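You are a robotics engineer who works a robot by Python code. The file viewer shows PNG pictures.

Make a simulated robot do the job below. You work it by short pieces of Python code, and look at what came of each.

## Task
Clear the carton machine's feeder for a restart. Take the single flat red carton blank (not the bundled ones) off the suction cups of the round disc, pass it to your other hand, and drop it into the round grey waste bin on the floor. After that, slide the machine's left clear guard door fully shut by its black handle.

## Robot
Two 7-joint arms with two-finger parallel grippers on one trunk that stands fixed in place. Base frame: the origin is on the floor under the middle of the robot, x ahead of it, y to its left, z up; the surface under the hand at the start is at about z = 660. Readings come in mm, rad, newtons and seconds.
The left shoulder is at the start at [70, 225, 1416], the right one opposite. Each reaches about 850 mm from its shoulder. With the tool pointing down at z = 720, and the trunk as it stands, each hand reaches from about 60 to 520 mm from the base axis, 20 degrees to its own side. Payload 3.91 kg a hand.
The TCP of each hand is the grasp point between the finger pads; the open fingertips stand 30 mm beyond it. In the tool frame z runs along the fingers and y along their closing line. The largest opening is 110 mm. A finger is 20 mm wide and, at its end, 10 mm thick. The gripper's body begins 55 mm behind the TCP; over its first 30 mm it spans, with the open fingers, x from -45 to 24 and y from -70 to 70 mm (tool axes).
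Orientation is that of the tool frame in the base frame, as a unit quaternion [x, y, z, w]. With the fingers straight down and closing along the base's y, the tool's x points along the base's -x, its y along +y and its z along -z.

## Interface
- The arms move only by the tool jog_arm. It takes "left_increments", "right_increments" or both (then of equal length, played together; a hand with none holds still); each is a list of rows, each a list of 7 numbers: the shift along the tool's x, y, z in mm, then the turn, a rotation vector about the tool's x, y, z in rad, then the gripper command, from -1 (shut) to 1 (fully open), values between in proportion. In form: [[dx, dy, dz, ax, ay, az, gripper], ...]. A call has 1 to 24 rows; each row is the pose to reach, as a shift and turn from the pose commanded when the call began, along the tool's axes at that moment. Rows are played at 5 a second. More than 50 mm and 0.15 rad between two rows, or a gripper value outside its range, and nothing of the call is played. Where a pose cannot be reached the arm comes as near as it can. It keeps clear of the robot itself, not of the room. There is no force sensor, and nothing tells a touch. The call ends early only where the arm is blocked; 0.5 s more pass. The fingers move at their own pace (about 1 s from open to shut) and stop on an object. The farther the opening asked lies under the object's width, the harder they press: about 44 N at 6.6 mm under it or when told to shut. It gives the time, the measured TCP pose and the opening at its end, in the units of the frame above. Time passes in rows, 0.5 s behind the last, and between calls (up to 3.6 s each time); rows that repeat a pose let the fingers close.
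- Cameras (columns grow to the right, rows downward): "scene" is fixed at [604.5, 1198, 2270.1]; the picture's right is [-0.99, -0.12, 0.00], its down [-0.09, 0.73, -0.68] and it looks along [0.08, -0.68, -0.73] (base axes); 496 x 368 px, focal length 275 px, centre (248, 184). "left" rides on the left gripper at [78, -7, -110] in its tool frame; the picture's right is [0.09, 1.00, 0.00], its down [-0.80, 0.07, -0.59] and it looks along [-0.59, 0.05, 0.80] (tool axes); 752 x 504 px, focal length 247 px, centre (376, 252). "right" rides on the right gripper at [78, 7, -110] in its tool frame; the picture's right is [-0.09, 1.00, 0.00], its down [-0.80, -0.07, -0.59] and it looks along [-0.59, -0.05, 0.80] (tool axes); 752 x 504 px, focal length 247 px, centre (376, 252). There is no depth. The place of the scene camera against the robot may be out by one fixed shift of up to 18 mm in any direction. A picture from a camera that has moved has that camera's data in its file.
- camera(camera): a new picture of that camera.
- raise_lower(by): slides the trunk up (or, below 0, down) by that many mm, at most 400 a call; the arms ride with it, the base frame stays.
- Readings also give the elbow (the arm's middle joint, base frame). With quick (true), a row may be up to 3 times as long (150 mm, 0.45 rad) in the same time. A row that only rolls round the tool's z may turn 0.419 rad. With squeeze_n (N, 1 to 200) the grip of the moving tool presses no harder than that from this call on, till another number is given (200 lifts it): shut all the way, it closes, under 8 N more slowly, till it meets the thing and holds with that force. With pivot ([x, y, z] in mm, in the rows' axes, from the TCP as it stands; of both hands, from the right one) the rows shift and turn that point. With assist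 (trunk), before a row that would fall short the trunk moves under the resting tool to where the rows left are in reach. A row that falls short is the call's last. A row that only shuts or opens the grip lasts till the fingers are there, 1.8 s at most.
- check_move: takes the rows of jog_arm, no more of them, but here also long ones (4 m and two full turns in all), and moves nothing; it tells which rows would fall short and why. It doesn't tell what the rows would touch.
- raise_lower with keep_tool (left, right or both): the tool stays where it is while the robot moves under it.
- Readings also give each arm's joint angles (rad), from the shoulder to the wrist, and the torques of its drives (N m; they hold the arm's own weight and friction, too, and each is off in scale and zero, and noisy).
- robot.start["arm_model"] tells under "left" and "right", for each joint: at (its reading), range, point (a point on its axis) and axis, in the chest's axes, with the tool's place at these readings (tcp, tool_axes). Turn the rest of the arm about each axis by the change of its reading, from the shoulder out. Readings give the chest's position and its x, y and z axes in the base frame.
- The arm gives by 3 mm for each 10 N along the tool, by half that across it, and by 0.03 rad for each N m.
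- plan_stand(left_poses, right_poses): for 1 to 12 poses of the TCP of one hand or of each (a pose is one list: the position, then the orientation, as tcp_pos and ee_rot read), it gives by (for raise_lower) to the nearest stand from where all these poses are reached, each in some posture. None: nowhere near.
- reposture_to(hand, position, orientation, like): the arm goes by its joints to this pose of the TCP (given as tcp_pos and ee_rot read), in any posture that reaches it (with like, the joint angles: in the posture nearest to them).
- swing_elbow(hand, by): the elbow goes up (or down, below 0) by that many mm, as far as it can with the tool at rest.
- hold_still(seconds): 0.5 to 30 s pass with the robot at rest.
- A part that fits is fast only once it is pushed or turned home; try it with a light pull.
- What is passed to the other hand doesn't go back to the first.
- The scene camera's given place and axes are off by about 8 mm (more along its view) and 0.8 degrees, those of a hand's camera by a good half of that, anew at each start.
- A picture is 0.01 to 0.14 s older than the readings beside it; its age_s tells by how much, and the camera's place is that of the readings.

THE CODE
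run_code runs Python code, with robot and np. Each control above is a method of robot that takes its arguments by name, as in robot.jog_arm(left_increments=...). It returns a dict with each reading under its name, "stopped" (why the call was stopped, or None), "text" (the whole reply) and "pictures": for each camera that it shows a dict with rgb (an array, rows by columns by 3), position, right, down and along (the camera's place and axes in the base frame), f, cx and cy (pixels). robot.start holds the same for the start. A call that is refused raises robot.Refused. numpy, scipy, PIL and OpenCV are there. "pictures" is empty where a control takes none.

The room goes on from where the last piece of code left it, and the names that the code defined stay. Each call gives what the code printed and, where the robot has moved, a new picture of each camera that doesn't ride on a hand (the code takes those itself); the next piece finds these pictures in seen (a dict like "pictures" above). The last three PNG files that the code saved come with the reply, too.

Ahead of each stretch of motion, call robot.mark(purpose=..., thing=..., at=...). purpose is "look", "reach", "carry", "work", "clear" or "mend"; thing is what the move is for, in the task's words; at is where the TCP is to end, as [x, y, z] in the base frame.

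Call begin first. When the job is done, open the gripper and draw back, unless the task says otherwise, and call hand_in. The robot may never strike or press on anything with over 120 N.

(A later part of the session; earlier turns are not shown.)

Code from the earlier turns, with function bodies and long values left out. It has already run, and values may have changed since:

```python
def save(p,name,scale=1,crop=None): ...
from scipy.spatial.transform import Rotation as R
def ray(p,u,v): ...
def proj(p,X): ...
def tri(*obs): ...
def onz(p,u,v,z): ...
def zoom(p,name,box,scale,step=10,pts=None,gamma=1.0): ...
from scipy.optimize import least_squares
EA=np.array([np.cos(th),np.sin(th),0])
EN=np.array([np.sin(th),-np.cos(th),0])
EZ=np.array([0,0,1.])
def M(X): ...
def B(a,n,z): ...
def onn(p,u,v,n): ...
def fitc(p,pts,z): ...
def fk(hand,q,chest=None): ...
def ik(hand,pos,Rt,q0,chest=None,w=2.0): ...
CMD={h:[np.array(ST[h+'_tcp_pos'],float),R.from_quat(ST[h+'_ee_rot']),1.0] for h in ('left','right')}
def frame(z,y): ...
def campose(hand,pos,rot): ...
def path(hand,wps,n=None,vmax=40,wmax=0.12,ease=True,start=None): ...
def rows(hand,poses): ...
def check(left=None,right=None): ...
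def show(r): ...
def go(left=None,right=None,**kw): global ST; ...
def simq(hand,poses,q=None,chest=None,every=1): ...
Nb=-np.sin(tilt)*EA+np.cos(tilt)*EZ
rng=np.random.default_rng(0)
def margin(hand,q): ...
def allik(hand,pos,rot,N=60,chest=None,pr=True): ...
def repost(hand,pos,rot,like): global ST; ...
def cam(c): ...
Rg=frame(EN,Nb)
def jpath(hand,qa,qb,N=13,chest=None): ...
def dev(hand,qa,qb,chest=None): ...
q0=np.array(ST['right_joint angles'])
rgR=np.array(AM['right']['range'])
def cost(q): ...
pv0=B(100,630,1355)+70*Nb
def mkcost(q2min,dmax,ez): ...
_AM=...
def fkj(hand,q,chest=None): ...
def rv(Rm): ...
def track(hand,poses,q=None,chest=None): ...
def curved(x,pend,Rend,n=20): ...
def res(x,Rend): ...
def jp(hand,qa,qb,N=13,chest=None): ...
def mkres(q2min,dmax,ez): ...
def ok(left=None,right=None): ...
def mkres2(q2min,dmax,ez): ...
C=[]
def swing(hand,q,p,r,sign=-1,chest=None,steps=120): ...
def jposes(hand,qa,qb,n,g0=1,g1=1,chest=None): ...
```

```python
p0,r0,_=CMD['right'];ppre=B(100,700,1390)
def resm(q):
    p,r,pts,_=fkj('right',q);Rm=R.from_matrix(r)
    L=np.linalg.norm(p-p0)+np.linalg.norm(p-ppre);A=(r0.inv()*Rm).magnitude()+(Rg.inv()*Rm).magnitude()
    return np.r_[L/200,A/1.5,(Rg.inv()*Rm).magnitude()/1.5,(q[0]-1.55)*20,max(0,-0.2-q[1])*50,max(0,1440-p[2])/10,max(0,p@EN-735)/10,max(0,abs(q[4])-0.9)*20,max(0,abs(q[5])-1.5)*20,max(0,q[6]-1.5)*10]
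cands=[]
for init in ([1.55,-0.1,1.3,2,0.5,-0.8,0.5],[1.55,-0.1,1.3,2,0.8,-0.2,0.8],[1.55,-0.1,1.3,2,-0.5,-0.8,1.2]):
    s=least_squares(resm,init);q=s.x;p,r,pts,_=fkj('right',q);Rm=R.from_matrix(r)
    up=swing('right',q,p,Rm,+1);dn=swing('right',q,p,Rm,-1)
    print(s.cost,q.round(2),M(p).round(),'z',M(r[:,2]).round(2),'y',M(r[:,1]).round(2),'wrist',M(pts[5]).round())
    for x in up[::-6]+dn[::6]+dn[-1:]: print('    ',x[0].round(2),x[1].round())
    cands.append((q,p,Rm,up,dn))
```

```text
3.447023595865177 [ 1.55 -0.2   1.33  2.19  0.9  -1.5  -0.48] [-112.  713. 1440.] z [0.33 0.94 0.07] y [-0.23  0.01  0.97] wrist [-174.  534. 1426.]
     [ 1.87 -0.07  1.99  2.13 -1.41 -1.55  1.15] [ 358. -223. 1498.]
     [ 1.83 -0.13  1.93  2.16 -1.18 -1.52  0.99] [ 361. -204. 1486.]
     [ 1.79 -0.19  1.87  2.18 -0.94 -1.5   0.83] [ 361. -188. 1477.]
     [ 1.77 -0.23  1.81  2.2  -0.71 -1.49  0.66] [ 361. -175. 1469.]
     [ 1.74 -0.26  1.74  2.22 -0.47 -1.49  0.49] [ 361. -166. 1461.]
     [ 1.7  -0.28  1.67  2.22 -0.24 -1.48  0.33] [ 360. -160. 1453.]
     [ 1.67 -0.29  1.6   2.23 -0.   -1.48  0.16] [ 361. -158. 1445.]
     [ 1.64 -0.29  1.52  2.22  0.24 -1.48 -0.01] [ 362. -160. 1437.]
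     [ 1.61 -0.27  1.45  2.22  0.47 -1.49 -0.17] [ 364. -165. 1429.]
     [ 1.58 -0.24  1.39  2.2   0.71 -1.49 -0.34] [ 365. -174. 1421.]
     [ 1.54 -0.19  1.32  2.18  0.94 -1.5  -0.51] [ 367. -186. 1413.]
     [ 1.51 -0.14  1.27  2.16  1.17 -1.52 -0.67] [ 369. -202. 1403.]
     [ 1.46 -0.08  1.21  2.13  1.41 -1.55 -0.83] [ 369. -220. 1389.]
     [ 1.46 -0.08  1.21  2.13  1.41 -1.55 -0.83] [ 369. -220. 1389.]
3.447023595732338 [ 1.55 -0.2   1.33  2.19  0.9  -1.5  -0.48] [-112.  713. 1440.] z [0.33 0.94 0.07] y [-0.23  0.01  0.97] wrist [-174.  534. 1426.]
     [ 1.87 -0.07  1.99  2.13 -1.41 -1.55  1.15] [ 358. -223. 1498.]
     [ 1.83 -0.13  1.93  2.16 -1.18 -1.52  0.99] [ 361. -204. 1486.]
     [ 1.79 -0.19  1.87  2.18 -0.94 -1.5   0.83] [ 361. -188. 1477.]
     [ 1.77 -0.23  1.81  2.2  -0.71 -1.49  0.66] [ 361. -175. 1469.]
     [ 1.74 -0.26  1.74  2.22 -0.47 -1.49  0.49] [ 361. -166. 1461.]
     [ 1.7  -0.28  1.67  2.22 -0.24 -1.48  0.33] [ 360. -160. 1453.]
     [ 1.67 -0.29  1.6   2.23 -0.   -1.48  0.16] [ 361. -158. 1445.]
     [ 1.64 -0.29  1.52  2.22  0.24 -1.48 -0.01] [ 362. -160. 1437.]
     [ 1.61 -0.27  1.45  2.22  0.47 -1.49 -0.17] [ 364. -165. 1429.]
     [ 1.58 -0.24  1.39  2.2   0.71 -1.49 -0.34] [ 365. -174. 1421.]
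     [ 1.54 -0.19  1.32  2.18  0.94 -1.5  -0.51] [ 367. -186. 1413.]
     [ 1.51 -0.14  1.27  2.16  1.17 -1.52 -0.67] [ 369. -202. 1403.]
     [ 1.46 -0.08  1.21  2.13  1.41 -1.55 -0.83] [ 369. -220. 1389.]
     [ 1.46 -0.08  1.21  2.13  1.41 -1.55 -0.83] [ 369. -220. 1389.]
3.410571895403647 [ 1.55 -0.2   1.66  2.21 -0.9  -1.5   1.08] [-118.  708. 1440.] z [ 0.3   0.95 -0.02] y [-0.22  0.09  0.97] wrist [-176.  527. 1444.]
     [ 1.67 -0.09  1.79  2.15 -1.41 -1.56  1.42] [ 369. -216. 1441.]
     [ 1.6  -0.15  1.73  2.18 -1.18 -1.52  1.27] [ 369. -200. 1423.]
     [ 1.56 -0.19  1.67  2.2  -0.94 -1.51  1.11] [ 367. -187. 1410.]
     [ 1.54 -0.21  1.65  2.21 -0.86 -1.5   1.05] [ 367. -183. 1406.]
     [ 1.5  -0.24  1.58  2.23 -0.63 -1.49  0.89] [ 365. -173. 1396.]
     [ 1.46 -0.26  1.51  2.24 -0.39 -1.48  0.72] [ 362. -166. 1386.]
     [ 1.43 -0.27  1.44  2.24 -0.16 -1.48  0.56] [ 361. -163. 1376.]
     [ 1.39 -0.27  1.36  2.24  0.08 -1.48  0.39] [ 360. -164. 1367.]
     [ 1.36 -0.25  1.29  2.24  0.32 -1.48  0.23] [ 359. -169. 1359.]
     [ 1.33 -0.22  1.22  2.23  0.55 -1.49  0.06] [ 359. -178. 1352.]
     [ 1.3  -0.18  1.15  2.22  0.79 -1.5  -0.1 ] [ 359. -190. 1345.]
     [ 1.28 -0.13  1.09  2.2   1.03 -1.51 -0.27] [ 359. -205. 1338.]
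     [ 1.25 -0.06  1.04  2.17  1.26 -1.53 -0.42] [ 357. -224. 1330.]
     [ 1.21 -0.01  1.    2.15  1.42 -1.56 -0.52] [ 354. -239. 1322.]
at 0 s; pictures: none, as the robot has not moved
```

```python
def resm(q,lim):
    p,r,pts,_=fkj('right',q);Rm=R.from_matrix(r)
    L=np.linalg.norm(p-p0)+np.linalg.norm(p-ppre);A=(r0.inv()*Rm).magnitude()+(Rg.inv()*Rm).magnitude()
    return np.r_[L/200,A/1.5,(Rg.inv()*Rm).magnitude()/1.5,(q[0]-1.55)*20,max(0,-0.2-q[1])*50,max(0,1450-p[2])/5,max(0,p@EN-720)/10,max(0,abs(q[4]-0.5)-0.2)*20,max(0,abs(q[5])-lim)*20,max(0,q[6]-1.5)*10]
cands=[]
for lim in (1.0,0.7,0.4):
    s=least_squares(resm,[1.55,-0.1,1.3,2,0.5,-0.8,0.5],args=(lim,));q=s.x;p,r,pts,_=fkj('right',q);Rm=R.from_matrix(r)
    up=swing('right',q,p,Rm,+1);dn=swing('right',q,p,Rm,-1)
    print(s.cost,q.round(2),M(p).round(),'z',M(r[:,2]).round(2),'y',M(r[:,1]).round(2),'wrist',M(pts[5]).round())
    for x in up[::-8]+dn[::8]+dn[-1:]: print('    ',x[0].round(2),x[1].round())
    cands.append((q,p,Rm,up,dn))
```

```text
4.788657151175999 [ 1.55 -0.2   1.25  2.19  0.71 -1.01 -0.11] [-200.  721. 1450.] z [-0.11  0.99 -0.08] y [-0.34  0.04  0.94] wrist [-180.  533. 1465.]
     [ 2.94  0.07  2.05  2.21  0.26 -0.73 -1.27] [ 139. -263. 1706.]
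     [ 2.68 -0.06  1.93  2.21  0.39 -0.76 -1.06] [ 210. -225. 1682.]
     [ 2.42 -0.16  1.78  2.2   0.51 -0.81 -0.85] [ 271. -197. 1637.]
     [ 2.15 -0.21  1.62  2.2   0.6  -0.86 -0.64] [ 319. -181. 1577.]
     [ 1.88 -0.23  1.45  2.19  0.67 -0.93 -0.42] [ 351. -175. 1508.]
     [ 1.61 -0.21  1.28  2.19  0.7  -0.99 -0.18] [ 366. -180. 1435.]
     [ 1.52 -0.2   1.23  2.19  0.71 -1.02 -0.08] [ 367. -185. 1407.]
     [ 1.28 -0.14  1.1   2.19  0.67 -1.08  0.2 ] [ 358. -201. 1338.]
     [ 1.07 -0.07  1.02  2.2   0.58 -1.13  0.5 ] [ 337. -220. 1280.]
     [ 0.89 -0.01  0.98  2.2   0.42 -1.17  0.82] [ 310. -240. 1236.]
     [ 0.75  0.06  0.98  2.21  0.23 -1.19  1.13] [ 281. -259. 1205.]
     [ 0.63  0.13  0.99  2.21  0.02 -1.19  1.44] [ 251. -280. 1183.]
     [ 0.51  0.21  1.02  2.21 -0.18 -1.19  1.75] [ 220. -303. 1168.]
     [ 0.39  0.3   1.04  2.21 -0.38 -1.17  2.06] [ 185. -331. 1160.]
     [ 0.32  0.36  1.05  2.2  -0.47 -1.16  2.22] [ 165. -347. 1159.]
5.905724624366924 [ 1.55 -0.2   1.2   2.14  0.71 -0.71  0.4 ] [-234.  721. 1450.] z [-0.34  0.93 -0.17] y [-0.7  -0.13  0.7 ] wrist [-171.  545. 1482.]
     [ 2.95  0.05  2.18  2.17 -0.18 -0.55 -0.53] [ 139. -256. 1707.]
     [ 2.71 -0.09  2.04  2.17 -0.   -0.54 -0.35] [ 204. -215. 1685.]
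     [ 2.46 -0.2   1.87  2.17  0.17 -0.55 -0.18] [ 262. -185. 1644.]
     [ 2.2  -0.26  1.68  2.16  0.33 -0.57 -0.02] [ 309. -169. 1588.]
     [ 1.94 -0.27  1.49  2.16  0.49 -0.61  0.15] [ 344. -165. 1524.]
     [ 1.68 -0.24  1.29  2.15  0.63 -0.67  0.31] [ 363. -174. 1453.]
     [ 1.52 -0.19  1.18  2.14  0.72 -0.71  0.42] [ 367. -186. 1408.]
     [ 1.27 -0.09  1.    2.13  0.86 -0.8   0.6 ] [ 359. -215. 1337.]
     [ 1.03  0.05  0.86  2.12  0.98 -0.9   0.79] [ 332. -255. 1274.]
     [ 0.81  0.22  0.74  2.11  1.07 -1.01  1.01] [ 289. -302. 1226.]
     [ 0.59  0.38  0.67  2.11  1.1  -1.13  1.26] [ 234. -349. 1197.]
     [ 0.38  0.52  0.66  2.11  1.03 -1.22  1.55] [ 179. -385. 1186.]
     [ 0.22  0.59  0.7   2.13  0.86 -1.28  1.85] [ 137. -404. 1184.]
     [ 0.17  0.61  0.72  2.14  0.78 -1.29  1.96] [ 124. -408. 1184.]
6.430430242022509 [ 1.55 -0.2   1.17  2.06  0.71 -0.4   0.62] [-255.  721. 1450.] z [-0.52  0.82 -0.24] y [-0.74 -0.3   0.6 ] wrist [-155.  566. 1496.]
     [ 2.93  0.08  2.3   2.08 -0.5  -0.34 -0.23] [ 145. -265. 1705.]
     [ 2.72 -0.07  2.15  2.09 -0.29 -0.29 -0.08] [ 201. -220. 1686.]
     [ 2.5  -0.19  1.98  2.09 -0.08 -0.27  0.06] [ 253. -187. 1651.]
     [ 2.27 -0.26  1.78  2.09  0.12 -0.27  0.21] [ 298. -167. 1603.]
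     [ 2.03 -0.29  1.58  2.09  0.32 -0.3   0.34] [ 333. -159. 1545.]
     [ 1.78 -0.27  1.37  2.08  0.51 -0.34  0.48] [ 356. -164. 1483.]
     [ 1.52 -0.19  1.14  2.06  0.73 -0.41  0.63] [ 367. -186. 1409.]
     [ 1.3  -0.08  0.96  2.04  0.92 -0.5   0.77] [ 361. -218. 1346.]
     [ 1.09  0.08  0.8   2.02  1.11 -0.62  0.9 ] [ 340. -262. 1291.]
     [ 0.9   0.26  0.66  2.    1.3  -0.76  1.03] [ 304. -314. 1251.]
     [ 0.77  0.41  0.56  1.97  1.44 -0.87  1.12] [ 270. -355. 1234.]
at 0 s; pictures: none, as the robot has not moved
```

```python
def mkres3(q2min,dmax,q5max,zmin,nmax):
    def f(q):
        d,Pp,J=jp('right',q0,q);p,r,pts,_=J[-1]
        return np.r_[(p-pv0)/100,rv(r@Rg.as_matrix().T)/0.6,np.maximum(0,d-dmax)/4,np.maximum(0,zmin-Pp[:,2])/3,max(0,1430-p[2])/5,max(0,p@EN-nmax)/5,max(0,pts[3][2]-1260)/20,max(0,q2min-q[1])/0.01,max(0,q[4]-q5max)/0.02,np.maximum(0,0.15-np.r_[q-rgR[:,0],rgR[:,1]-q])/0.03]
    return f
C=[]
for prm in ((-0.05,170,1.0,1385,680),(-0.1,150,0.8,1385,680),(-0.05,170,1.1,1405,680),(-0.2,120,1.0,1400,680),(-0.3,100,1.0,1400,680),(-0.1,150,0.5,1380,690)):
    s=least_squares(mkres3(*prm),[0.5,0,-0.1,2.1,0.9,-0.4,1.1]);q=s.x;C.append(q)
    d,Pp,J=jp('right',q0,q);print(prm,q,round(s.cost,2),d.max().round(),Pp[:,2].min().round())
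    for p,r,pts,_ in J[3::3]: print('   tcp',M(p).round(),'z',M(r[:,2]).round(2),'y',M(r[:,1]).round(2),'wrist',M(pts[5]).round(),'elbow',pts[3].round())
```

```text
(-0.05, 170, 1.0, 1385, 680) [ 0.468 -0.051  0.113  1.672  1.002  0.597  1.621] 1.59 171.0 1395.0
   tcp [-257.  590. 1405.] z [-0.51 -0.1  -0.86] y [ 0.62 -0.74 -0.28] wrist [-161.  609. 1568.] elbow [ 324. -220. 1576.]
   tcp [-285.  602. 1489.] z [-0.92 -0.11 -0.37] y [ 0.26 -0.89 -0.37] wrist [-110.  623. 1559.] elbow [ 370. -220. 1427.]
   tcp [-166.  654. 1539.] z [-0.95  0.12  0.28] y [-0.13 -0.99 -0.03] wrist [  15.  631. 1486.] elbow [ 334. -217. 1273.]
   tcp [  35.  680. 1430.] z [-0.53  0.56  0.64] y [-0.18 -0.81  0.56] wrist [ 135.  575. 1308.] elbow [ 222. -212. 1158.]
(-0.1, 150, 0.8, 1385, 680) [ 0.63  -0.101  0.421  1.404  0.801  1.186  1.78 ] 3.1 151.0 1403.0
   tcp [-243.  594. 1416.] z [-0.55 -0.17 -0.82] y [ 0.62 -0.74 -0.26] wrist [-140.  627. 1572.] elbow [ 318. -216. 1585.]
   tcp [-262.  610. 1488.] z [-0.92 -0.27 -0.29] y [ 0.36 -0.87 -0.33] wrist [ -88.  662. 1544.] elbow [ 368. -214. 1449.]
   tcp [-158.  655. 1524.] z [-0.92 -0.15  0.36] y [ 0.11 -0.98 -0.14] wrist [  17.  685. 1455.] elbow [ 348. -209. 1304.]
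   tcp [  13.  680. 1430.] z [-0.54  0.16  0.82] y [ 0.01 -0.98  0.2 ] wrist [ 117.  649. 1273.] elbow [ 260. -203. 1185.]
(-0.05, 170, 1.1, 1405, 680) [ 0.556 -0.051  0.029  1.506  1.101  0.68   1.7  ] 1.62 171.0 1404.0
   tcp [-254.  596. 1424.] z [-0.52 -0.08 -0.85] y [ 0.61 -0.74 -0.3 ] wrist [-157.  611. 1586.] elbow [ 320. -220. 1582.]
   tcp [-267.  614. 1515.] z [-0.93 -0.09 -0.36] y [ 0.23 -0.89 -0.39] wrist [ -90.  631. 1584.] elbow [ 369. -219. 1441.]
   tcp [-128.  665. 1557.] z [-0.95  0.13  0.29] y [-0.15 -0.99 -0.04] wrist [  52.  641. 1501.] elbow [ 343. -216. 1292.]
   tcp [  82.  680. 1430.] z [-0.51  0.53  0.68] y [-0.18 -0.83  0.52] wrist [ 179.  579. 1301.] elbow [ 244. -210. 1172.]
(-0.2, 120, 1.0, 1400, 680) [ 0.834 -0.201  0.553  1.302  1.001  1.259  1.771] 3.28 121.0 1409.0
   tcp [-220.  600. 1424.] z [-0.52 -0.14 -0.85] y [ 0.57 -0.79 -0.22] wrist [-122.  627. 1584.] elbow [ 309. -209. 1597.]
   tcp [-228.  621. 1479.] z [-0.89 -0.22 -0.4 ] y [ 0.32 -0.92 -0.21] wrist [ -59.  663. 1554.] elbow [ 362. -199. 1478.]
   tcp [-141.  659. 1503.] z [-0.97 -0.13  0.19] y [ 0.14 -0.99  0.03] wrist [  44.  684. 1466.] elbow [ 359. -188. 1347.]
   tcp [   3.  680. 1430.] z [-0.73  0.13  0.68] y [ 0.15 -0.93  0.33] wrist [ 141.  656. 1301.] elbow [ 300. -175. 1230.]
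(-0.3, 100, 1.0, 1400, 680) [ 0.975 -0.263  0.741  1.272  1.001  1.406  1.748] 3.89 101.0 1411.0
   tcp [-205.  601. 1424.] z [-0.5  -0.15 -0.85] y [ 0.55 -0.82 -0.18] wrist [-110.  628. 1586.] elbow [ 303. -204. 1604.]
   tcp [-210.  620. 1469.] z [-0.87 -0.24 -0.43] y [ 0.32 -0.94 -0.13] wrist [ -45.  665. 1551.] elbow [ 357. -191. 1496.]
   tcp [-136.  652. 1487.] z [-0.98 -0.18  0.11] y [ 0.2  -0.97  0.11] wrist [  49.  687. 1465.] elbow [ 363. -176. 1376.]
   tcp [ -13.  670. 1429.] z [-0.8   0.02  0.6 ] y [ 0.25 -0.9   0.37] wrist [ 139.  666. 1316.] elbow [ 320. -160. 1264.]
(-0.1, 150, 0.5, 1380, 690) [ 0.73  -0.101  0.62   1.3    0.501  1.407  1.655] 3.87 151.0 1405.0
   tcp [-242.  600. 1420.] z [-0.57 -0.19 -0.8 ] y [ 0.61 -0.75 -0.25] wrist [-134.  637. 1572.] elbow [ 314. -217. 1591.]
   tcp [-259.  620. 1489.] z [-0.91 -0.32 -0.26] y [ 0.39 -0.87 -0.31] wrist [ -85.  680. 1538.] elbow [ 366. -215. 1462.]
   tcp [-160.  665. 1521.] z [-0.89 -0.24  0.39] y [ 0.19 -0.97 -0.17] wrist [   9.  711. 1447.] elbow [ 355. -211. 1323.]
   tcp [  -1.  690. 1430.] z [-0.54  0.01  0.84] y [ 0.08 -1.    0.06] wrist [ 102.  688. 1270.] elbow [ 281. -206. 1204.]
at 0 s; pictures: none, as the robot has not moved
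```

```python
def resm(q,lim):
    p,r,pts,_=fkj('right',q);Rm=R.from_matrix(r)
    L=np.linalg.norm(p-p0)+np.linalg.norm(p-ppre)
    return np.r_[L/200,(Rg.inv()*Rm).magnitude()/1.0,(q[0]-1.55)*20,max(0,-0.12-q[1])*80,max(0,1455-p[2])/3,max(0,p@EN-700)/5,max(0,abs(q[4]-0.6)-0.2)*20,max(0,abs(q[5])-lim)*30,max(0,q[3]-2.3)*30]
s=least_squares(resm,[1.55,-0.1,1.3,2,0.5,-0.8,0.2],args=(0.85,));q=s.x;pm,r,pts,_=fkj('right',q);Rm=R.from_matrix(r)
up=swing('right',q,pm,Rm,+1);dn=swing('right',q,pm,Rm,-1)
print(s.cost,q.round(2),M(pm).round(),'z',M(r[:,2]).round(2),'y',M(r[:,1]).round(2),'wrist',M(pts[5]).round())
for x in up[::-8]+dn[::8]+dn[-1:]: print('    ',x[0].round(2),x[1].round())
# long way round about one fixed axis
dr=(Rm*r0.inv()).as_rotvec();ang=np.linalg.norm(dr);print('short',ang,dr/ang)
qup=min(up,key=lambda x:abs(x[0][0]-2.55))[0]
pp=jposes('right',q0,qup,16)
Q,E,PT=track('right',pp)
prev=CMD['right']
for (p,r,g),q,pt in zip(pp,Q,PT):
    print(M(p).round(),M(r.as_matrix()[:,2]).round(2),M(r.as_matrix()[:,1]).round(2),q.round(2),pt[3].round(),(prev[1].inv()*r).as_rotvec().round(2));prev=(p,r)
print(ok(right=pp))
```

```text
3.6866336231650823 [ 1.55 -0.12  1.17  2.2   0.81 -0.85 -0.04] [-258.  700. 1455.] z [-0.3   0.94 -0.14] y [-0.45 -0.02  0.89] wrist [-200.  521. 1481.]
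     [ 2.93  0.    2.01  2.23  0.06 -0.62 -0.97] [ 141. -244. 1708.]
     [ 2.67 -0.11  1.87  2.22  0.23 -0.63 -0.79] [ 212. -213. 1681.]
     [ 2.4  -0.17  1.71  2.22  0.38 -0.67 -0.61] [ 274. -193. 1634.]
     [ 2.12 -0.2   1.54  2.21  0.53 -0.71 -0.43] [ 322. -185. 1573.]
     [ 1.85 -0.19  1.36  2.21  0.67 -0.77 -0.25] [ 355. -189. 1503.]
     [ 1.58 -0.13  1.19  2.2   0.79 -0.84 -0.07] [ 369. -204. 1427.]
     [ 1.52 -0.11  1.15  2.19  0.82 -0.86 -0.02] [ 369. -210. 1408.]
     [ 1.26 -0.01  1.01  2.19  0.92 -0.95  0.19] [ 358. -239. 1333.]
     [ 1.01  0.11  0.9   2.18  0.98 -1.05  0.43] [ 326. -274. 1268.]
     [ 0.77  0.24  0.83  2.18  0.97 -1.14  0.7 ] [ 280. -310. 1220.]
     [ 0.58  0.33  0.82  2.19  0.86 -1.21  1.01] [ 233. -336. 1190.]
     [ 0.42  0.38  0.85  2.21  0.67 -1.25  1.32] [ 193. -352. 1173.]
     [ 0.31  0.42  0.91  2.22  0.44 -1.27  1.61] [ 163. -361. 1165.]
     [ 0.22  0.44  0.97  2.23  0.19 -1.28  1.9 ] [ 139. -369. 1162.]
     [ 0.21  0.45  0.99  2.23  0.12 -1.28  1.97] [ 134. -371. 1161.]
short 3.123697827785668 [ 0.293 -0.588 -0.754]
[-126.  600. 1408.] [ 0.02  0.03 -1.  ] [ 0.65 -0.76 -0.01] [ 2.64 -0.08  1.79  1.77  1.16  0.98  2.85] [ 216. -220. 1678.] [ 0.02 -0.04 -0.08]
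[-125.  613. 1401.] [ 0.04  0.11 -0.99] [ 0.53 -0.85 -0.07] [ 2.61 -0.09  1.76  1.79  1.17  0.87  2.67] [ 226. -218. 1673.] [ 0.04 -0.07 -0.15]
[-126.  629. 1395.] [ 0.06  0.2  -0.98] [ 0.36 -0.92 -0.17] [ 2.56 -0.1   1.72  1.81  1.16  0.73  2.43] [ 237. -215. 1665.] [ 0.08 -0.06 -0.19]
[-130.  645. 1391.] [ 0.07  0.3  -0.95] [ 0.18 -0.94 -0.28] [ 2.51 -0.11  1.68  1.84  1.15  0.59  2.2 ] [ 248. -213. 1658.] [ 0.09 -0.03 -0.2 ]
[-137.  660. 1388.] [ 0.06  0.39 -0.92] [-0.02 -0.92 -0.4 ] [ 2.47 -0.11  1.65  1.87  1.13  0.46  1.96] [ 258. -211. 1650.] [ 0.1 -0.  -0.2]
[-146.  674. 1387.] [ 0.05  0.49 -0.87] [-0.22 -0.85 -0.48] [ 2.42 -0.12  1.62  1.89  1.1   0.33  1.72] [ 268. -208. 1641.] [ 0.1   0.03 -0.21]
[-156.  686. 1388.] [ 0.02  0.57 -0.82] [-0.42 -0.74 -0.52] [ 2.37 -0.13  1.59  1.93  1.08  0.2   1.48] [ 278. -206. 1631.] [ 0.09  0.06 -0.22]
[-169.  696. 1391.] [-0.02  0.65 -0.76] [-0.61 -0.61 -0.51] [ 2.32 -0.14  1.56  1.96  1.05  0.07  1.25] [ 288. -204. 1621.] [ 0.07  0.08 -0.22]
[-182.  704. 1395.] [-0.06  0.72 -0.69] [-0.78 -0.47 -0.42] [ 2.27 -0.15  1.53  1.99  1.02 -0.05  1.02] [ 298. -202. 1610.] [ 0.04  0.1  -0.23]
[-196.  709. 1402.] [-0.11  0.78 -0.61] [-0.9  -0.34 -0.27] [ 2.21 -0.15  1.5   2.02  0.98 -0.17  0.79] [ 308. -199. 1597.] [ 0.01  0.11 -0.24]
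[-210.  712. 1409.] [-0.16  0.83 -0.53] [-0.97 -0.22 -0.06] [ 2.15 -0.16  1.47  2.06  0.94 -0.29  0.56] [ 318. -197. 1583.] [-0.02  0.11 -0.25]
[-223.  713. 1419.] [-0.2   0.87 -0.44] [-0.97 -0.13  0.19] [ 2.09 -0.16  1.44  2.09  0.9  -0.41  0.35] [ 328. -196. 1566.] [-0.04  0.1  -0.26]
[-236.  711. 1429.] [-0.24  0.91 -0.35] [-0.9  -0.07  0.44] [ 2.01 -0.17  1.41  2.12  0.85 -0.53  0.14] [ 338. -194. 1547.] [-0.06  0.08 -0.27]
[-247.  708. 1440.] [-0.27  0.93 -0.25] [-0.74 -0.03  0.68] [ 1.93 -0.18  1.37  2.16  0.79 -0.65 -0.04] [ 348. -192. 1525.] [-0.08  0.07 -0.28]
[-254.  703. 1450.] [-0.29  0.94 -0.17] [-0.56 -0.02  0.83] [ 1.86 -0.18  1.35  2.19  0.73 -0.74 -0.17] [ 355. -191. 1504.] [-0.07  0.04 -0.23]
[-258.  700. 1455.] [-0.3   0.94 -0.14] [-0.45 -0.02  0.89] [ 1.82 -0.18  1.34  2.2   0.68 -0.78 -0.23] [ 358. -190. 1493.] [-0.04  0.01 -0.12]
right hand would fall short: row 16 (row 16: joint 1, 7 at its end (1 is at the shoulder); short by 5.0 mm and 2.81 rad; another posture of the arm reaches the last pose; with assist the robot looks for a place from which the rows are in reach)
at 0 s; pictures: scene
```

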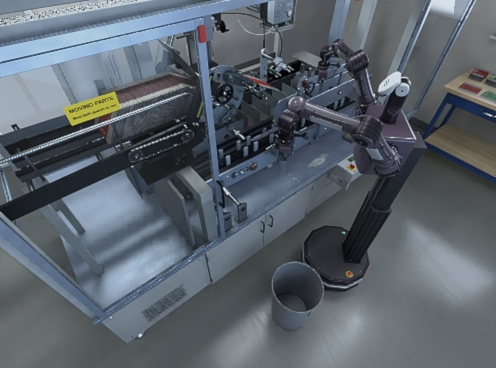

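```python
def rows(hand,poses):
    p0,r0,_=CMD[hand];out=[];prev=np.zeros(3)
    for p,r,g in poses:
        v=(r0.inv()*r).as_rotvec();a=np.linalg.norm(v)
        if a>1e-6:
            v2=v/a*(a-2*np.pi)
            if np.linalg.norm(v2-prev)<np.linalg.norm(v-prev): v=v2
        prev=v
        out.append([*map(float,r0.inv().apply(p-p0)),*map(float,v),float(np.clip(g,-1,1))])
    return out
def curvedL(x,pend,Rend,n=20,T=None):
    p0,r0,_=CMD['right'];out=[]
    dr=(Rend*r0.inv()).as_rotvec();a=np.linalg.norm(dr);dr=dr/a*(a-2*np.pi)
    for t in (np.arange(1,n+1)/n if T is None else T):
        b1=3*t*(1-t)**2;b2=3*t*t*(1-t)
        p=p0+(pend-p0)*t+100*(b1*x[0:3]+b2*x[3:6])
        r=R.from_rotvec(b1*x[6:9]+b2*x[9:12])*R.from_rotvec(dr*t)*r0
        out.append((p,r,1.0))
    return out
pend=B(100,670,1355)+65*Nb
def res(x,Rend):
    pp=curvedL(x,pend,Rend,16);Q,E,PT=track('right',pp)
    m=np.minimum(Q-rgR[:,0],rgR[:,1]-Q)
    Pp=np.array([M(p[0]) for p in pp])
    return np.r_[x[:6]*0.5,x[6:]*1.0,np.maximum(0,0.08-m).ravel()*20,np.maximum(0,-0.2-Q[:,1])*20,np.maximum(0,np.abs(Q[:,5])-1.2)*10,np.maximum(0,1405-Pp[:,2])/5,np.maximum(0,Pp[:,1]-715)/5,E/5,max(0,Q[-1,0]-0.8)*5]
best=[]
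for k in range(3):
    x0=np.r_[-1.5*EA+0.5*EZ+EN,-3*EA+1.5*EZ+EN,np.zeros(6)]+(rng.normal(0,0.3,12) if k else 0)
    s=least_squares(res,x0,args=(Rg,),max_nfev=40);best.append((s.cost,s.x));print(k,s.cost,s.x.round(2))
x=min(best,key=lambda b:b[0])[1]
pp=curvedL(x,pend,Rg,21);Q,E,PT=track('right',pp)
prev=CMD['right'];tot=0
for (p,r,g),q,pt in zip(pp,Q,PT):
    tot+=(prev[1].inv()*r).magnitude();prev=(p,r)
    print(M(p).round(),M(r.as_matrix()[:,2]).round(2),M(r.as_matrix()[:,1]).round(2),q.round(2),pt[3].round())
print(tot,ok(right=pp+[(B(100,750,1355),Rg,1),(B(100,850,1355),Rg,1)]))
```

```text
0 4.023567401063355 [ 0.18 -2.3   1.68  0.22 -0.45  1.   -0.07 -0.07 -0.41 -1.92  0.14 -0.88]
1 4.023567410649163 [ 0.18 -2.3   1.68  0.22 -0.45  1.   -0.07 -0.07 -0.41 -1.92  0.14 -0.88]
2 4.0235674003263355 [ 0.18 -2.3   1.68  0.22 -0.45  1.   -0.07 -0.07 -0.41 -1.92  0.14 -0.88]
[-138.  620. 1434.] [-0.12  0.   -0.99] [ 0.66 -0.75 -0.08] [ 2.62 -0.05  1.81  1.61  1.15  1.12  2.93] [ 222. -230. 1675.]
[-144.  643. 1453.] [-0.26  0.01 -0.97] [ 0.61 -0.78 -0.17] [ 2.56 -0.04  1.8   1.49  1.12  1.18  2.9 ] [ 239. -232. 1665.]
[-147.  662. 1470.] [-0.41  0.03 -0.91] [ 0.54 -0.8  -0.27] [ 2.47 -0.06  1.76  1.4   1.1   1.22  2.85] [ 260. -226. 1649.]
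[-147.  678. 1483.] [-0.56  0.05 -0.83] [ 0.45 -0.82 -0.35] [ 2.35 -0.09  1.69  1.33  1.07  1.23  2.79] [ 284. -217. 1626.]
[-145.  691. 1494.] [-0.7   0.06 -0.72] [ 0.36 -0.84 -0.41] [ 2.22 -0.13  1.6   1.28  1.03  1.23  2.73] [ 308. -205. 1598.]
[-139.  701. 1503.] [-0.82  0.06 -0.57] [ 0.25 -0.85 -0.45] [ 2.08 -0.17  1.49  1.25  1.    1.23  2.67] [ 330. -195. 1563.]
[-132.  708. 1509.] [-0.91  0.06 -0.41] [ 0.15 -0.87 -0.46] [ 1.93 -0.19  1.37  1.23  0.98  1.23  2.61] [ 347. -187. 1524.]
[-122.  712. 1513.] [-0.97  0.05 -0.23] [ 0.06 -0.89 -0.45] [ 1.77 -0.21  1.25  1.22  0.95  1.23  2.55] [ 360. -182. 1482.]
[-111.  715. 1514.] [-1.    0.04 -0.05] [-0.02 -0.92 -0.4 ] [ 1.62 -0.21  1.12  1.21  0.94  1.23  2.49] [ 366. -181. 1439.]
[ -98.  716. 1514.] [-0.99  0.04  0.13] [-0.08 -0.94 -0.33] [ 1.46 -0.2   0.99  1.22  0.93  1.22  2.41] [ 366. -183. 1395.]
[ -83.  715. 1511.] [-0.96  0.05  0.29] [-0.12 -0.96 -0.24] [ 1.31 -0.18  0.86  1.23  0.94  1.2   2.33] [ 361. -188. 1353.]
[ -68.  712. 1507.] [-0.9   0.07  0.43] [-0.14 -0.98 -0.13] [ 1.16 -0.15  0.72  1.27  0.95  1.15  2.22] [ 349. -194. 1311.]
[ -52.  709. 1502.] [-0.83  0.12  0.54] [-0.15 -0.99 -0.  ] [ 1.01 -0.12  0.58  1.32  0.96  1.08  2.1 ] [ 332. -201. 1272.]
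[ -36.  705. 1494.] [-0.76  0.19  0.62] [-0.14 -0.98  0.13] [ 0.87 -0.08  0.45  1.4   0.96  0.97  1.97] [ 310. -209. 1236.]
[ -19.  700. 1486.] [-0.69  0.29  0.66] [-0.14 -0.95  0.28] [ 0.74 -0.05  0.33  1.5   0.96  0.84  1.82] [ 284. -216. 1206.]
[  -3.  694. 1476.] [-0.62  0.42  0.67] [-0.14 -0.89  0.42] [ 0.62 -0.04  0.24  1.61  0.95  0.69  1.66] [ 259. -218. 1183.]
[  14.  689. 1465.] [-0.55  0.56  0.62] [-0.17 -0.8   0.57] [ 0.52 -0.04  0.16  1.73  0.93  0.52  1.51] [ 235. -216. 1166.]
[  29.  683. 1453.] [-0.47  0.71  0.53] [-0.21 -0.67  0.71] [ 0.45 -0.07  0.11  1.86  0.91  0.32  1.37] [ 216. -207. 1155.]
[  44.  678. 1440.] [-0.36  0.85  0.39] [-0.28 -0.49  0.82] [ 0.4  -0.12  0.08  1.99  0.91  0.08  1.25] [ 204. -192. 1150.]
[  58.  674. 1427.] [-0.21  0.96  0.2 ] [-0.36 -0.27  0.89] [ 0.4  -0.18  0.07  2.11  0.91 -0.21  1.14] [ 202. -174. 1151.]
[  70.  670. 1413.] [-0.  1. -0.] [-0.45  0.    0.89] [ 0.44 -0.24  0.12  2.21  0.92 -0.56  1.06] [ 211. -157. 1160.]
4.022479137673671 every row is in reach
at 0 s; pictures: scene
```

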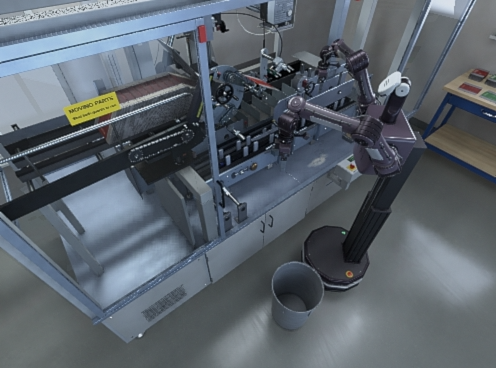

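```python
pend=B(100,660,1355)+65*Nb
def res(x,Rend):
    pp=curvedL(x,pend,Rend,16);Q,E,PT=track('right',pp)
    m=np.minimum(Q-rgR[:,0],rgR[:,1]-Q)
    Pp=np.array([M(p[0]) for p in pp])
    return np.r_[x[:6]*0.5,x[6:]*1.0,np.maximum(0,0.08-m).ravel()*20,np.maximum(0,-0.2-Q[:,1])*20,np.maximum(0,np.abs(Q[:,5])-1.2)*10,np.maximum(0,1405-Pp[:,2])/5,np.maximum(0,Pp[:,1]-675)/4,E/5,max(0,Q[-1,0]-0.8)*5]
s=least_squares(res,x,args=(Rg,),max_nfev=40);x=s.x;print(s.cost,x)
TT=np.linspace(0,1,401);dense=curvedL(x,pend,Rg,T=TT)
sl=np.r_[0,np.cumsum([max((dense[i][1].inv()*dense[i+1][1]).magnitude()/0.145,np.linalg.norm(dense[i][0]-dense[i+1][0])/45) for i in range(400)])];print(sl[-1])
n=int(np.ceil(sl[-1]))+2;v=np.ones(n);v[0]=v[-1]=0.4;v[1]=v[-2]=0.8
T=np.interp(np.cumsum(v)/v.sum()*sl[-1],sl,TT)
PP=[(p,r,1-1.1*t) for (p,r,g),t in zip(curvedL(x,pend,Rg,T=T),T)]
Q,E,PT=track('right',PP)
for (p,r,g),q,pt in list(zip(PP,Q,PT))[::2]: print(M(p).round(),M(r.as_matrix()[:,2]).round(2),q.round(2),pt[3].round(),'wrist',M(pt[5]).round())
print(n,ok(right=PP[::2]+[PP[-1],(B(100,750,1355),Rg,0),(B(100,850,1355),Rg,0)]))
rw=np.array(rows('right',PP[:24]));print(np.linalg.norm(np.diff(rw[:,3:6],axis=0),axis=1).round(3),np.linalg.norm(rw[:,3:6],axis=1).round(2))
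```

```text
5.600405123985305 [-0.601 -2.445  2.466 -0.175 -0.111  1.866 -0.182 -0.156 -0.514 -2.025  0.233 -1.083]
28.848315637038354
[-135.  602. 1425.] [-0.05  0.01 -1.  ] [ 2.66 -0.07  1.8   1.71  1.16  1.08  2.93] [ 213. -223. 1680.] wrist [-127.  601. 1615.]
[-161.  632. 1477.] [-0.29  0.04 -0.96] [ 2.58 -0.08  1.73  1.51  1.12  1.19  2.88] [ 232. -221. 1669.] wrist [-106.  625. 1659.]
[-172.  653. 1516.] [-0.54  0.06 -0.84] [ 2.42 -0.13  1.61  1.39  1.07  1.24  2.78] [ 268. -207. 1641.] wrist [ -69.  642. 1676.]
[-172.  665. 1543.] [-0.75  0.05 -0.66] [ 2.22 -0.18  1.45  1.33  1.03  1.24  2.68] [ 307. -192. 1598.] wrist [ -29.  656. 1667.]
[-164.  672. 1560.] [-0.91  0.01 -0.43] [ 1.99 -0.21  1.27  1.3   0.99  1.24  2.58] [ 338. -183. 1543.] wrist [   8.  669. 1641.]
[-150.  675. 1571.] [-0.99 -0.03 -0.17] [ 1.76 -0.2   1.08  1.3   0.96  1.24  2.48] [ 360. -182. 1481.] wrist [  37.  681. 1603.]
[-131.  675. 1575.] [-0.99 -0.07  0.1 ] [ 1.52 -0.17  0.89  1.31  0.94  1.23  2.37] [ 368. -189. 1415.] wrist [  58.  689. 1557.]
[-107.  673. 1573.] [-0.94 -0.08  0.34] [ 1.28 -0.12  0.69  1.35  0.95  1.18  2.22] [ 361. -202. 1347.] wrist [  71.  688. 1508.]
[ -78.  669. 1563.] [-0.84 -0.03  0.55] [ 1.04 -0.05  0.49  1.42  0.97  1.08  2.02] [ 337. -218. 1280.] wrist [  81.  674. 1460.]
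[ -47.  664. 1547.] [-0.73  0.1   0.68] [0.81 0.   0.31 1.55 0.98 0.92 1.78] [ 301. -233. 1224.] wrist [  92.  645. 1418.]
[ -15.  660. 1524.] [-0.64  0.31  0.71] [0.63 0.02 0.18 1.7  0.97 0.7  1.54] [ 262. -235. 1186.] wrist [ 105.  602. 1389.]
[  12.  657. 1499.] [-0.55  0.54  0.64] [ 0.51 -0.02  0.08  1.85  0.97  0.47  1.34] [ 233. -222. 1164.] wrist [ 116.  554. 1378.]
[  34.  656. 1473.] [-0.45  0.75  0.49] [ 0.44 -0.08  0.03  1.98  0.97  0.22  1.19] [ 214. -200. 1154.] wrist [ 119.  513. 1381.]
[  51.  656. 1449.] [-0.31  0.9   0.3 ] [ 0.41 -0.16  0.01  2.1   0.97 -0.05  1.09] [ 205. -178. 1152.] wrist [ 109.  485. 1393.]
[  64.  658. 1426.] [-0.12  0.99  0.1 ] [ 0.41 -0.22  0.05  2.19  0.97 -0.36  1.04] [ 204. -161. 1155.] wrist [  88.  471. 1406.]
[  70.  660. 1413.] [-0.  1. -0.] [ 0.42 -0.24  0.09  2.24  0.95 -0.55  1.04] [ 207. -154. 1158.] wrist [  71.  470. 1413.]
31 every row is in reach
[0.113 0.142 0.142 0.142 0.142 0.142 0.142 0.143 0.143 0.143 0.144 0.144 0.145 0.146 0.148 0.15  0.153 0.156 0.161 0.166 0.172 0.179 0.185] [0.05 0.16 0.3  0.45 0.59 0.73 0.87 1.01 1.14 1.28 1.42 1.55 1.69 1.82 1.95 2.08 2.2  2.32 2.44 2.55 2.66 2.76 2.85 2.94]
at 0 s; pictures: scene
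```

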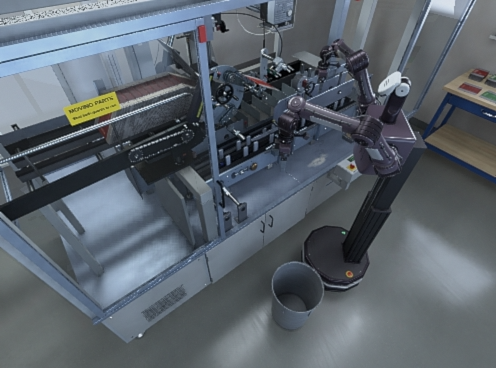

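```python
robot.mark(purpose='reach',thing='single flat red carton blank',at=[float(v) for v in pend])
r=go(right=PP[:16])
if not r['stopped']:
    r=go(right=PP[16:])
R1=cam('right');save(R1,'r.png',2)
S1=cam('scene');save(S1,'s.png',3)
```

```text
left tcp [539.6, 224.2, 1411.4] M [ 540.7  221.6 1411.4] gap 110.0 q [2.546, 0.325, -2.45, 1.318, -1.463, 0.969, 2.189] elbow [243.4, 310.4, 1646.8] err [-0.3  0.3 -0.2] 0.0
   torques [15.3, -0.93, 3.14, -7.58, -0.06, -0.01, -0.26]
right tcp [405.0, -541.5, 1570.8] M [ -94.8  669.5 1570.8] gap 76.3 q [1.154, -0.131, 0.637, 1.454, 0.817, 1.141, 2.014] elbow [352.6, -199.9, 1309.2] err [-2.5 -0.1  1.7] 0.004
   torques [17.97, 1.54, -5.18, 4.32, -1.24, 0.29, -0.36]
stopped None clock 4.8 chest [7.1, -0.7, 1416.4]
left tcp [540.8, 224.5, 1411.1] M [ 541.7  222.2 1411.1] gap 110.0 q [2.545, 0.321, -2.452, 1.312, -1.463, 0.97, 2.185] elbow [245.3, 308.2, 1647.1] err [ 0.9  0.6 -0.5] 0.0
   torques [15.26, -0.48, 3.43, -7.79, -0.05, 0.03, -0.25]
right tcp [513.3, -417.2, 1413.1] M [  69.7  657.8 1413.1] gap 49.7 q [0.403, -0.148, 0.035, 2.262, 1.047, -0.592, 1.058] elbow [206.3, -182.2, 1151.3] err [-2.1  1.   0.2] 0.001
   torques [12.67, -0.28, -0.76, 5.02, -1.39, 0.71, -0.3]
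stopped None clock 8.8 chest [5.8, -0.5, 1415.4]
at 9 s; pictures: scene, r.png, s.png
```

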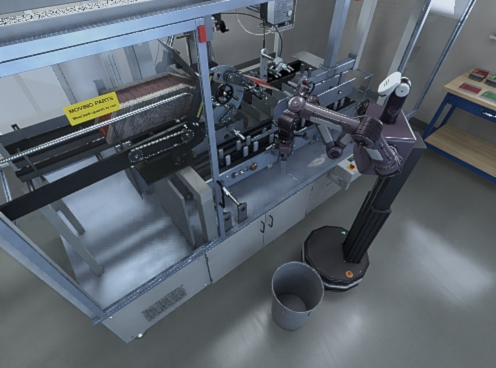

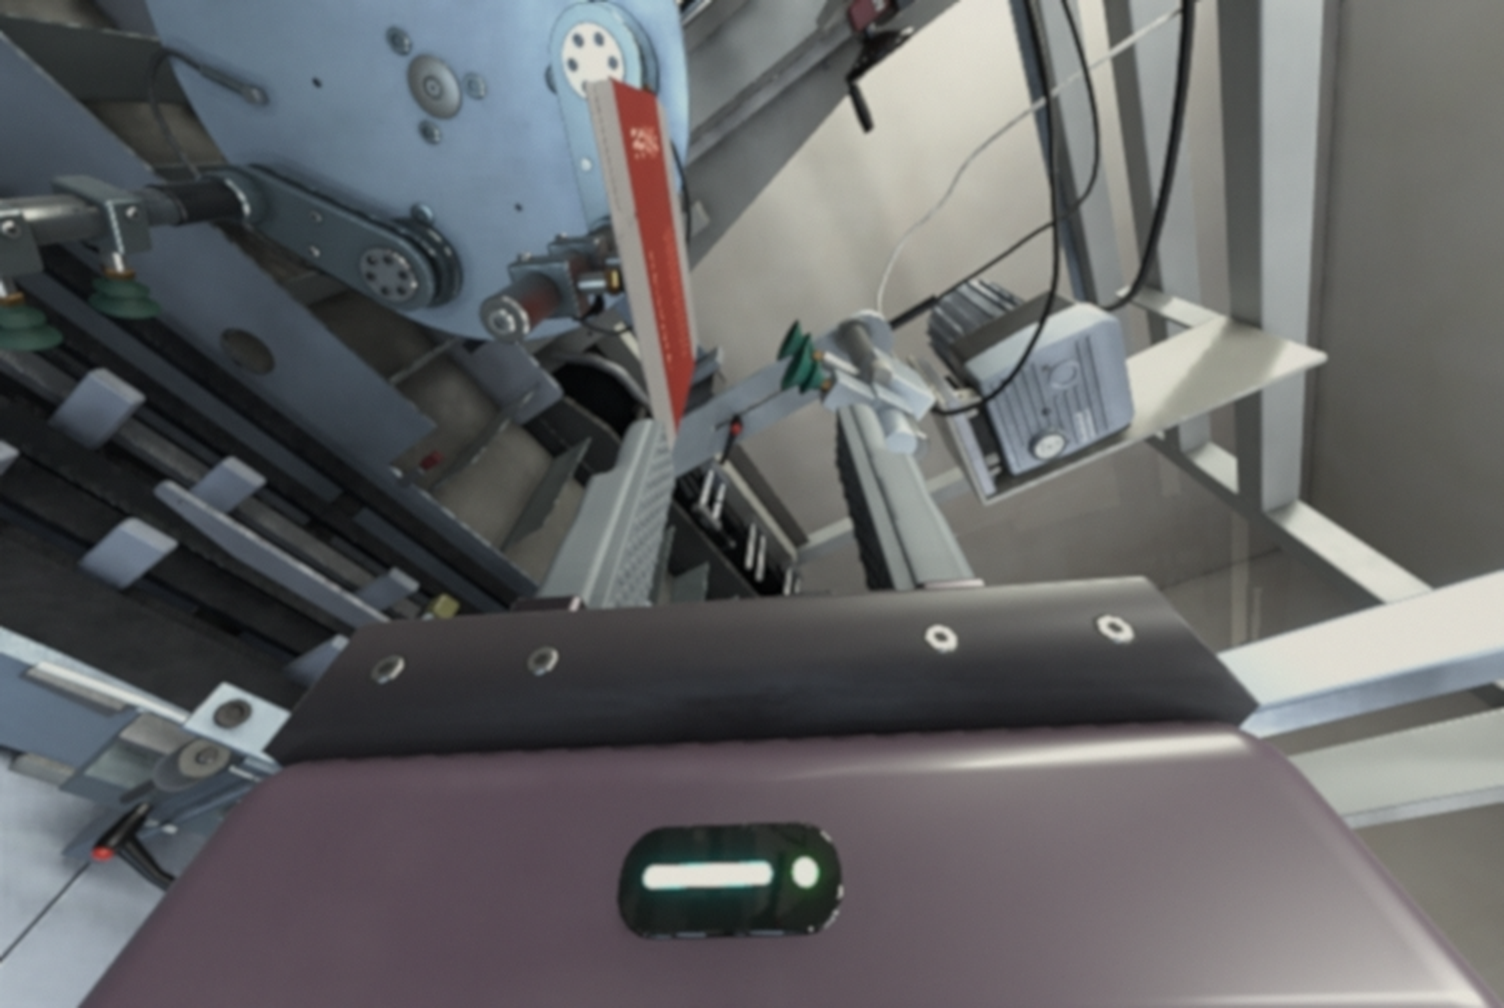

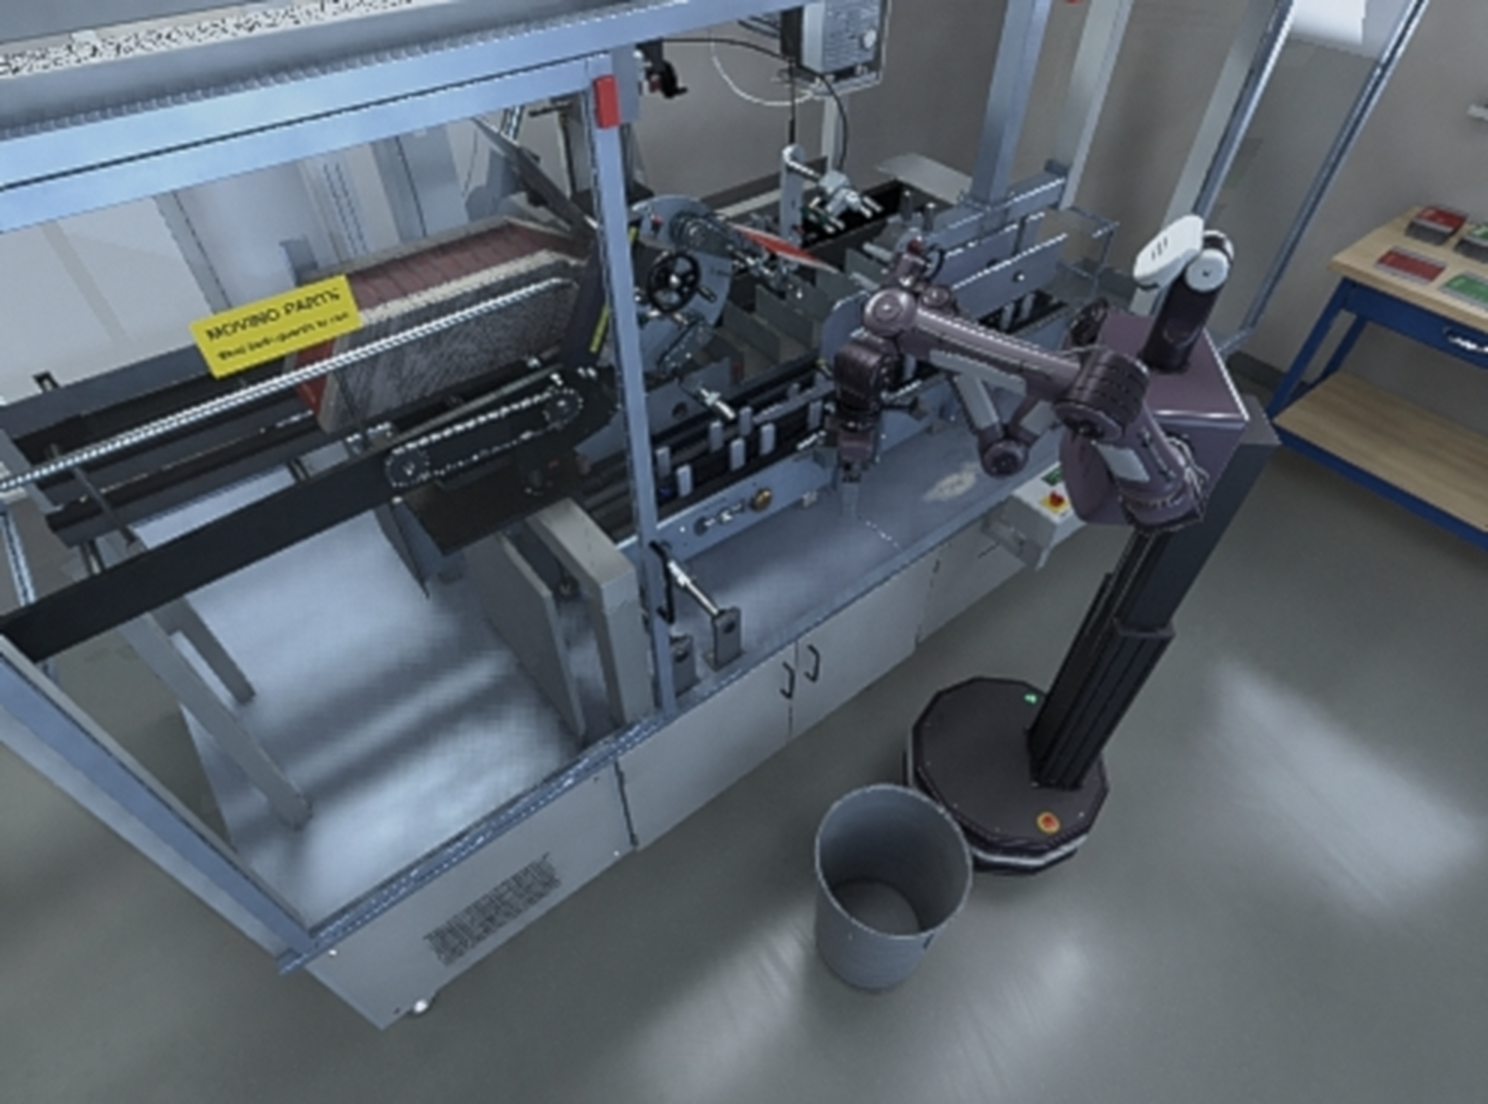

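```python
zoom(R1,'r1.png',(230,20,400,240),6,10)
zoom(R1,'r2.png',(0,0,300,260),4.5,20,gamma=0.8)
Ss=[cam('scene')['rgb'].astype(float) for i in range(6)]
S1m=dict(S1);S1m['rgb']=np.mean(Ss,0).astype(np.uint8)
zoom(S1m,'s1.png',(205,50,325,150),11,5,gamma=0.8)
```

```text
at 9 s; pictures: r1.png, r2.png, s1.png
```

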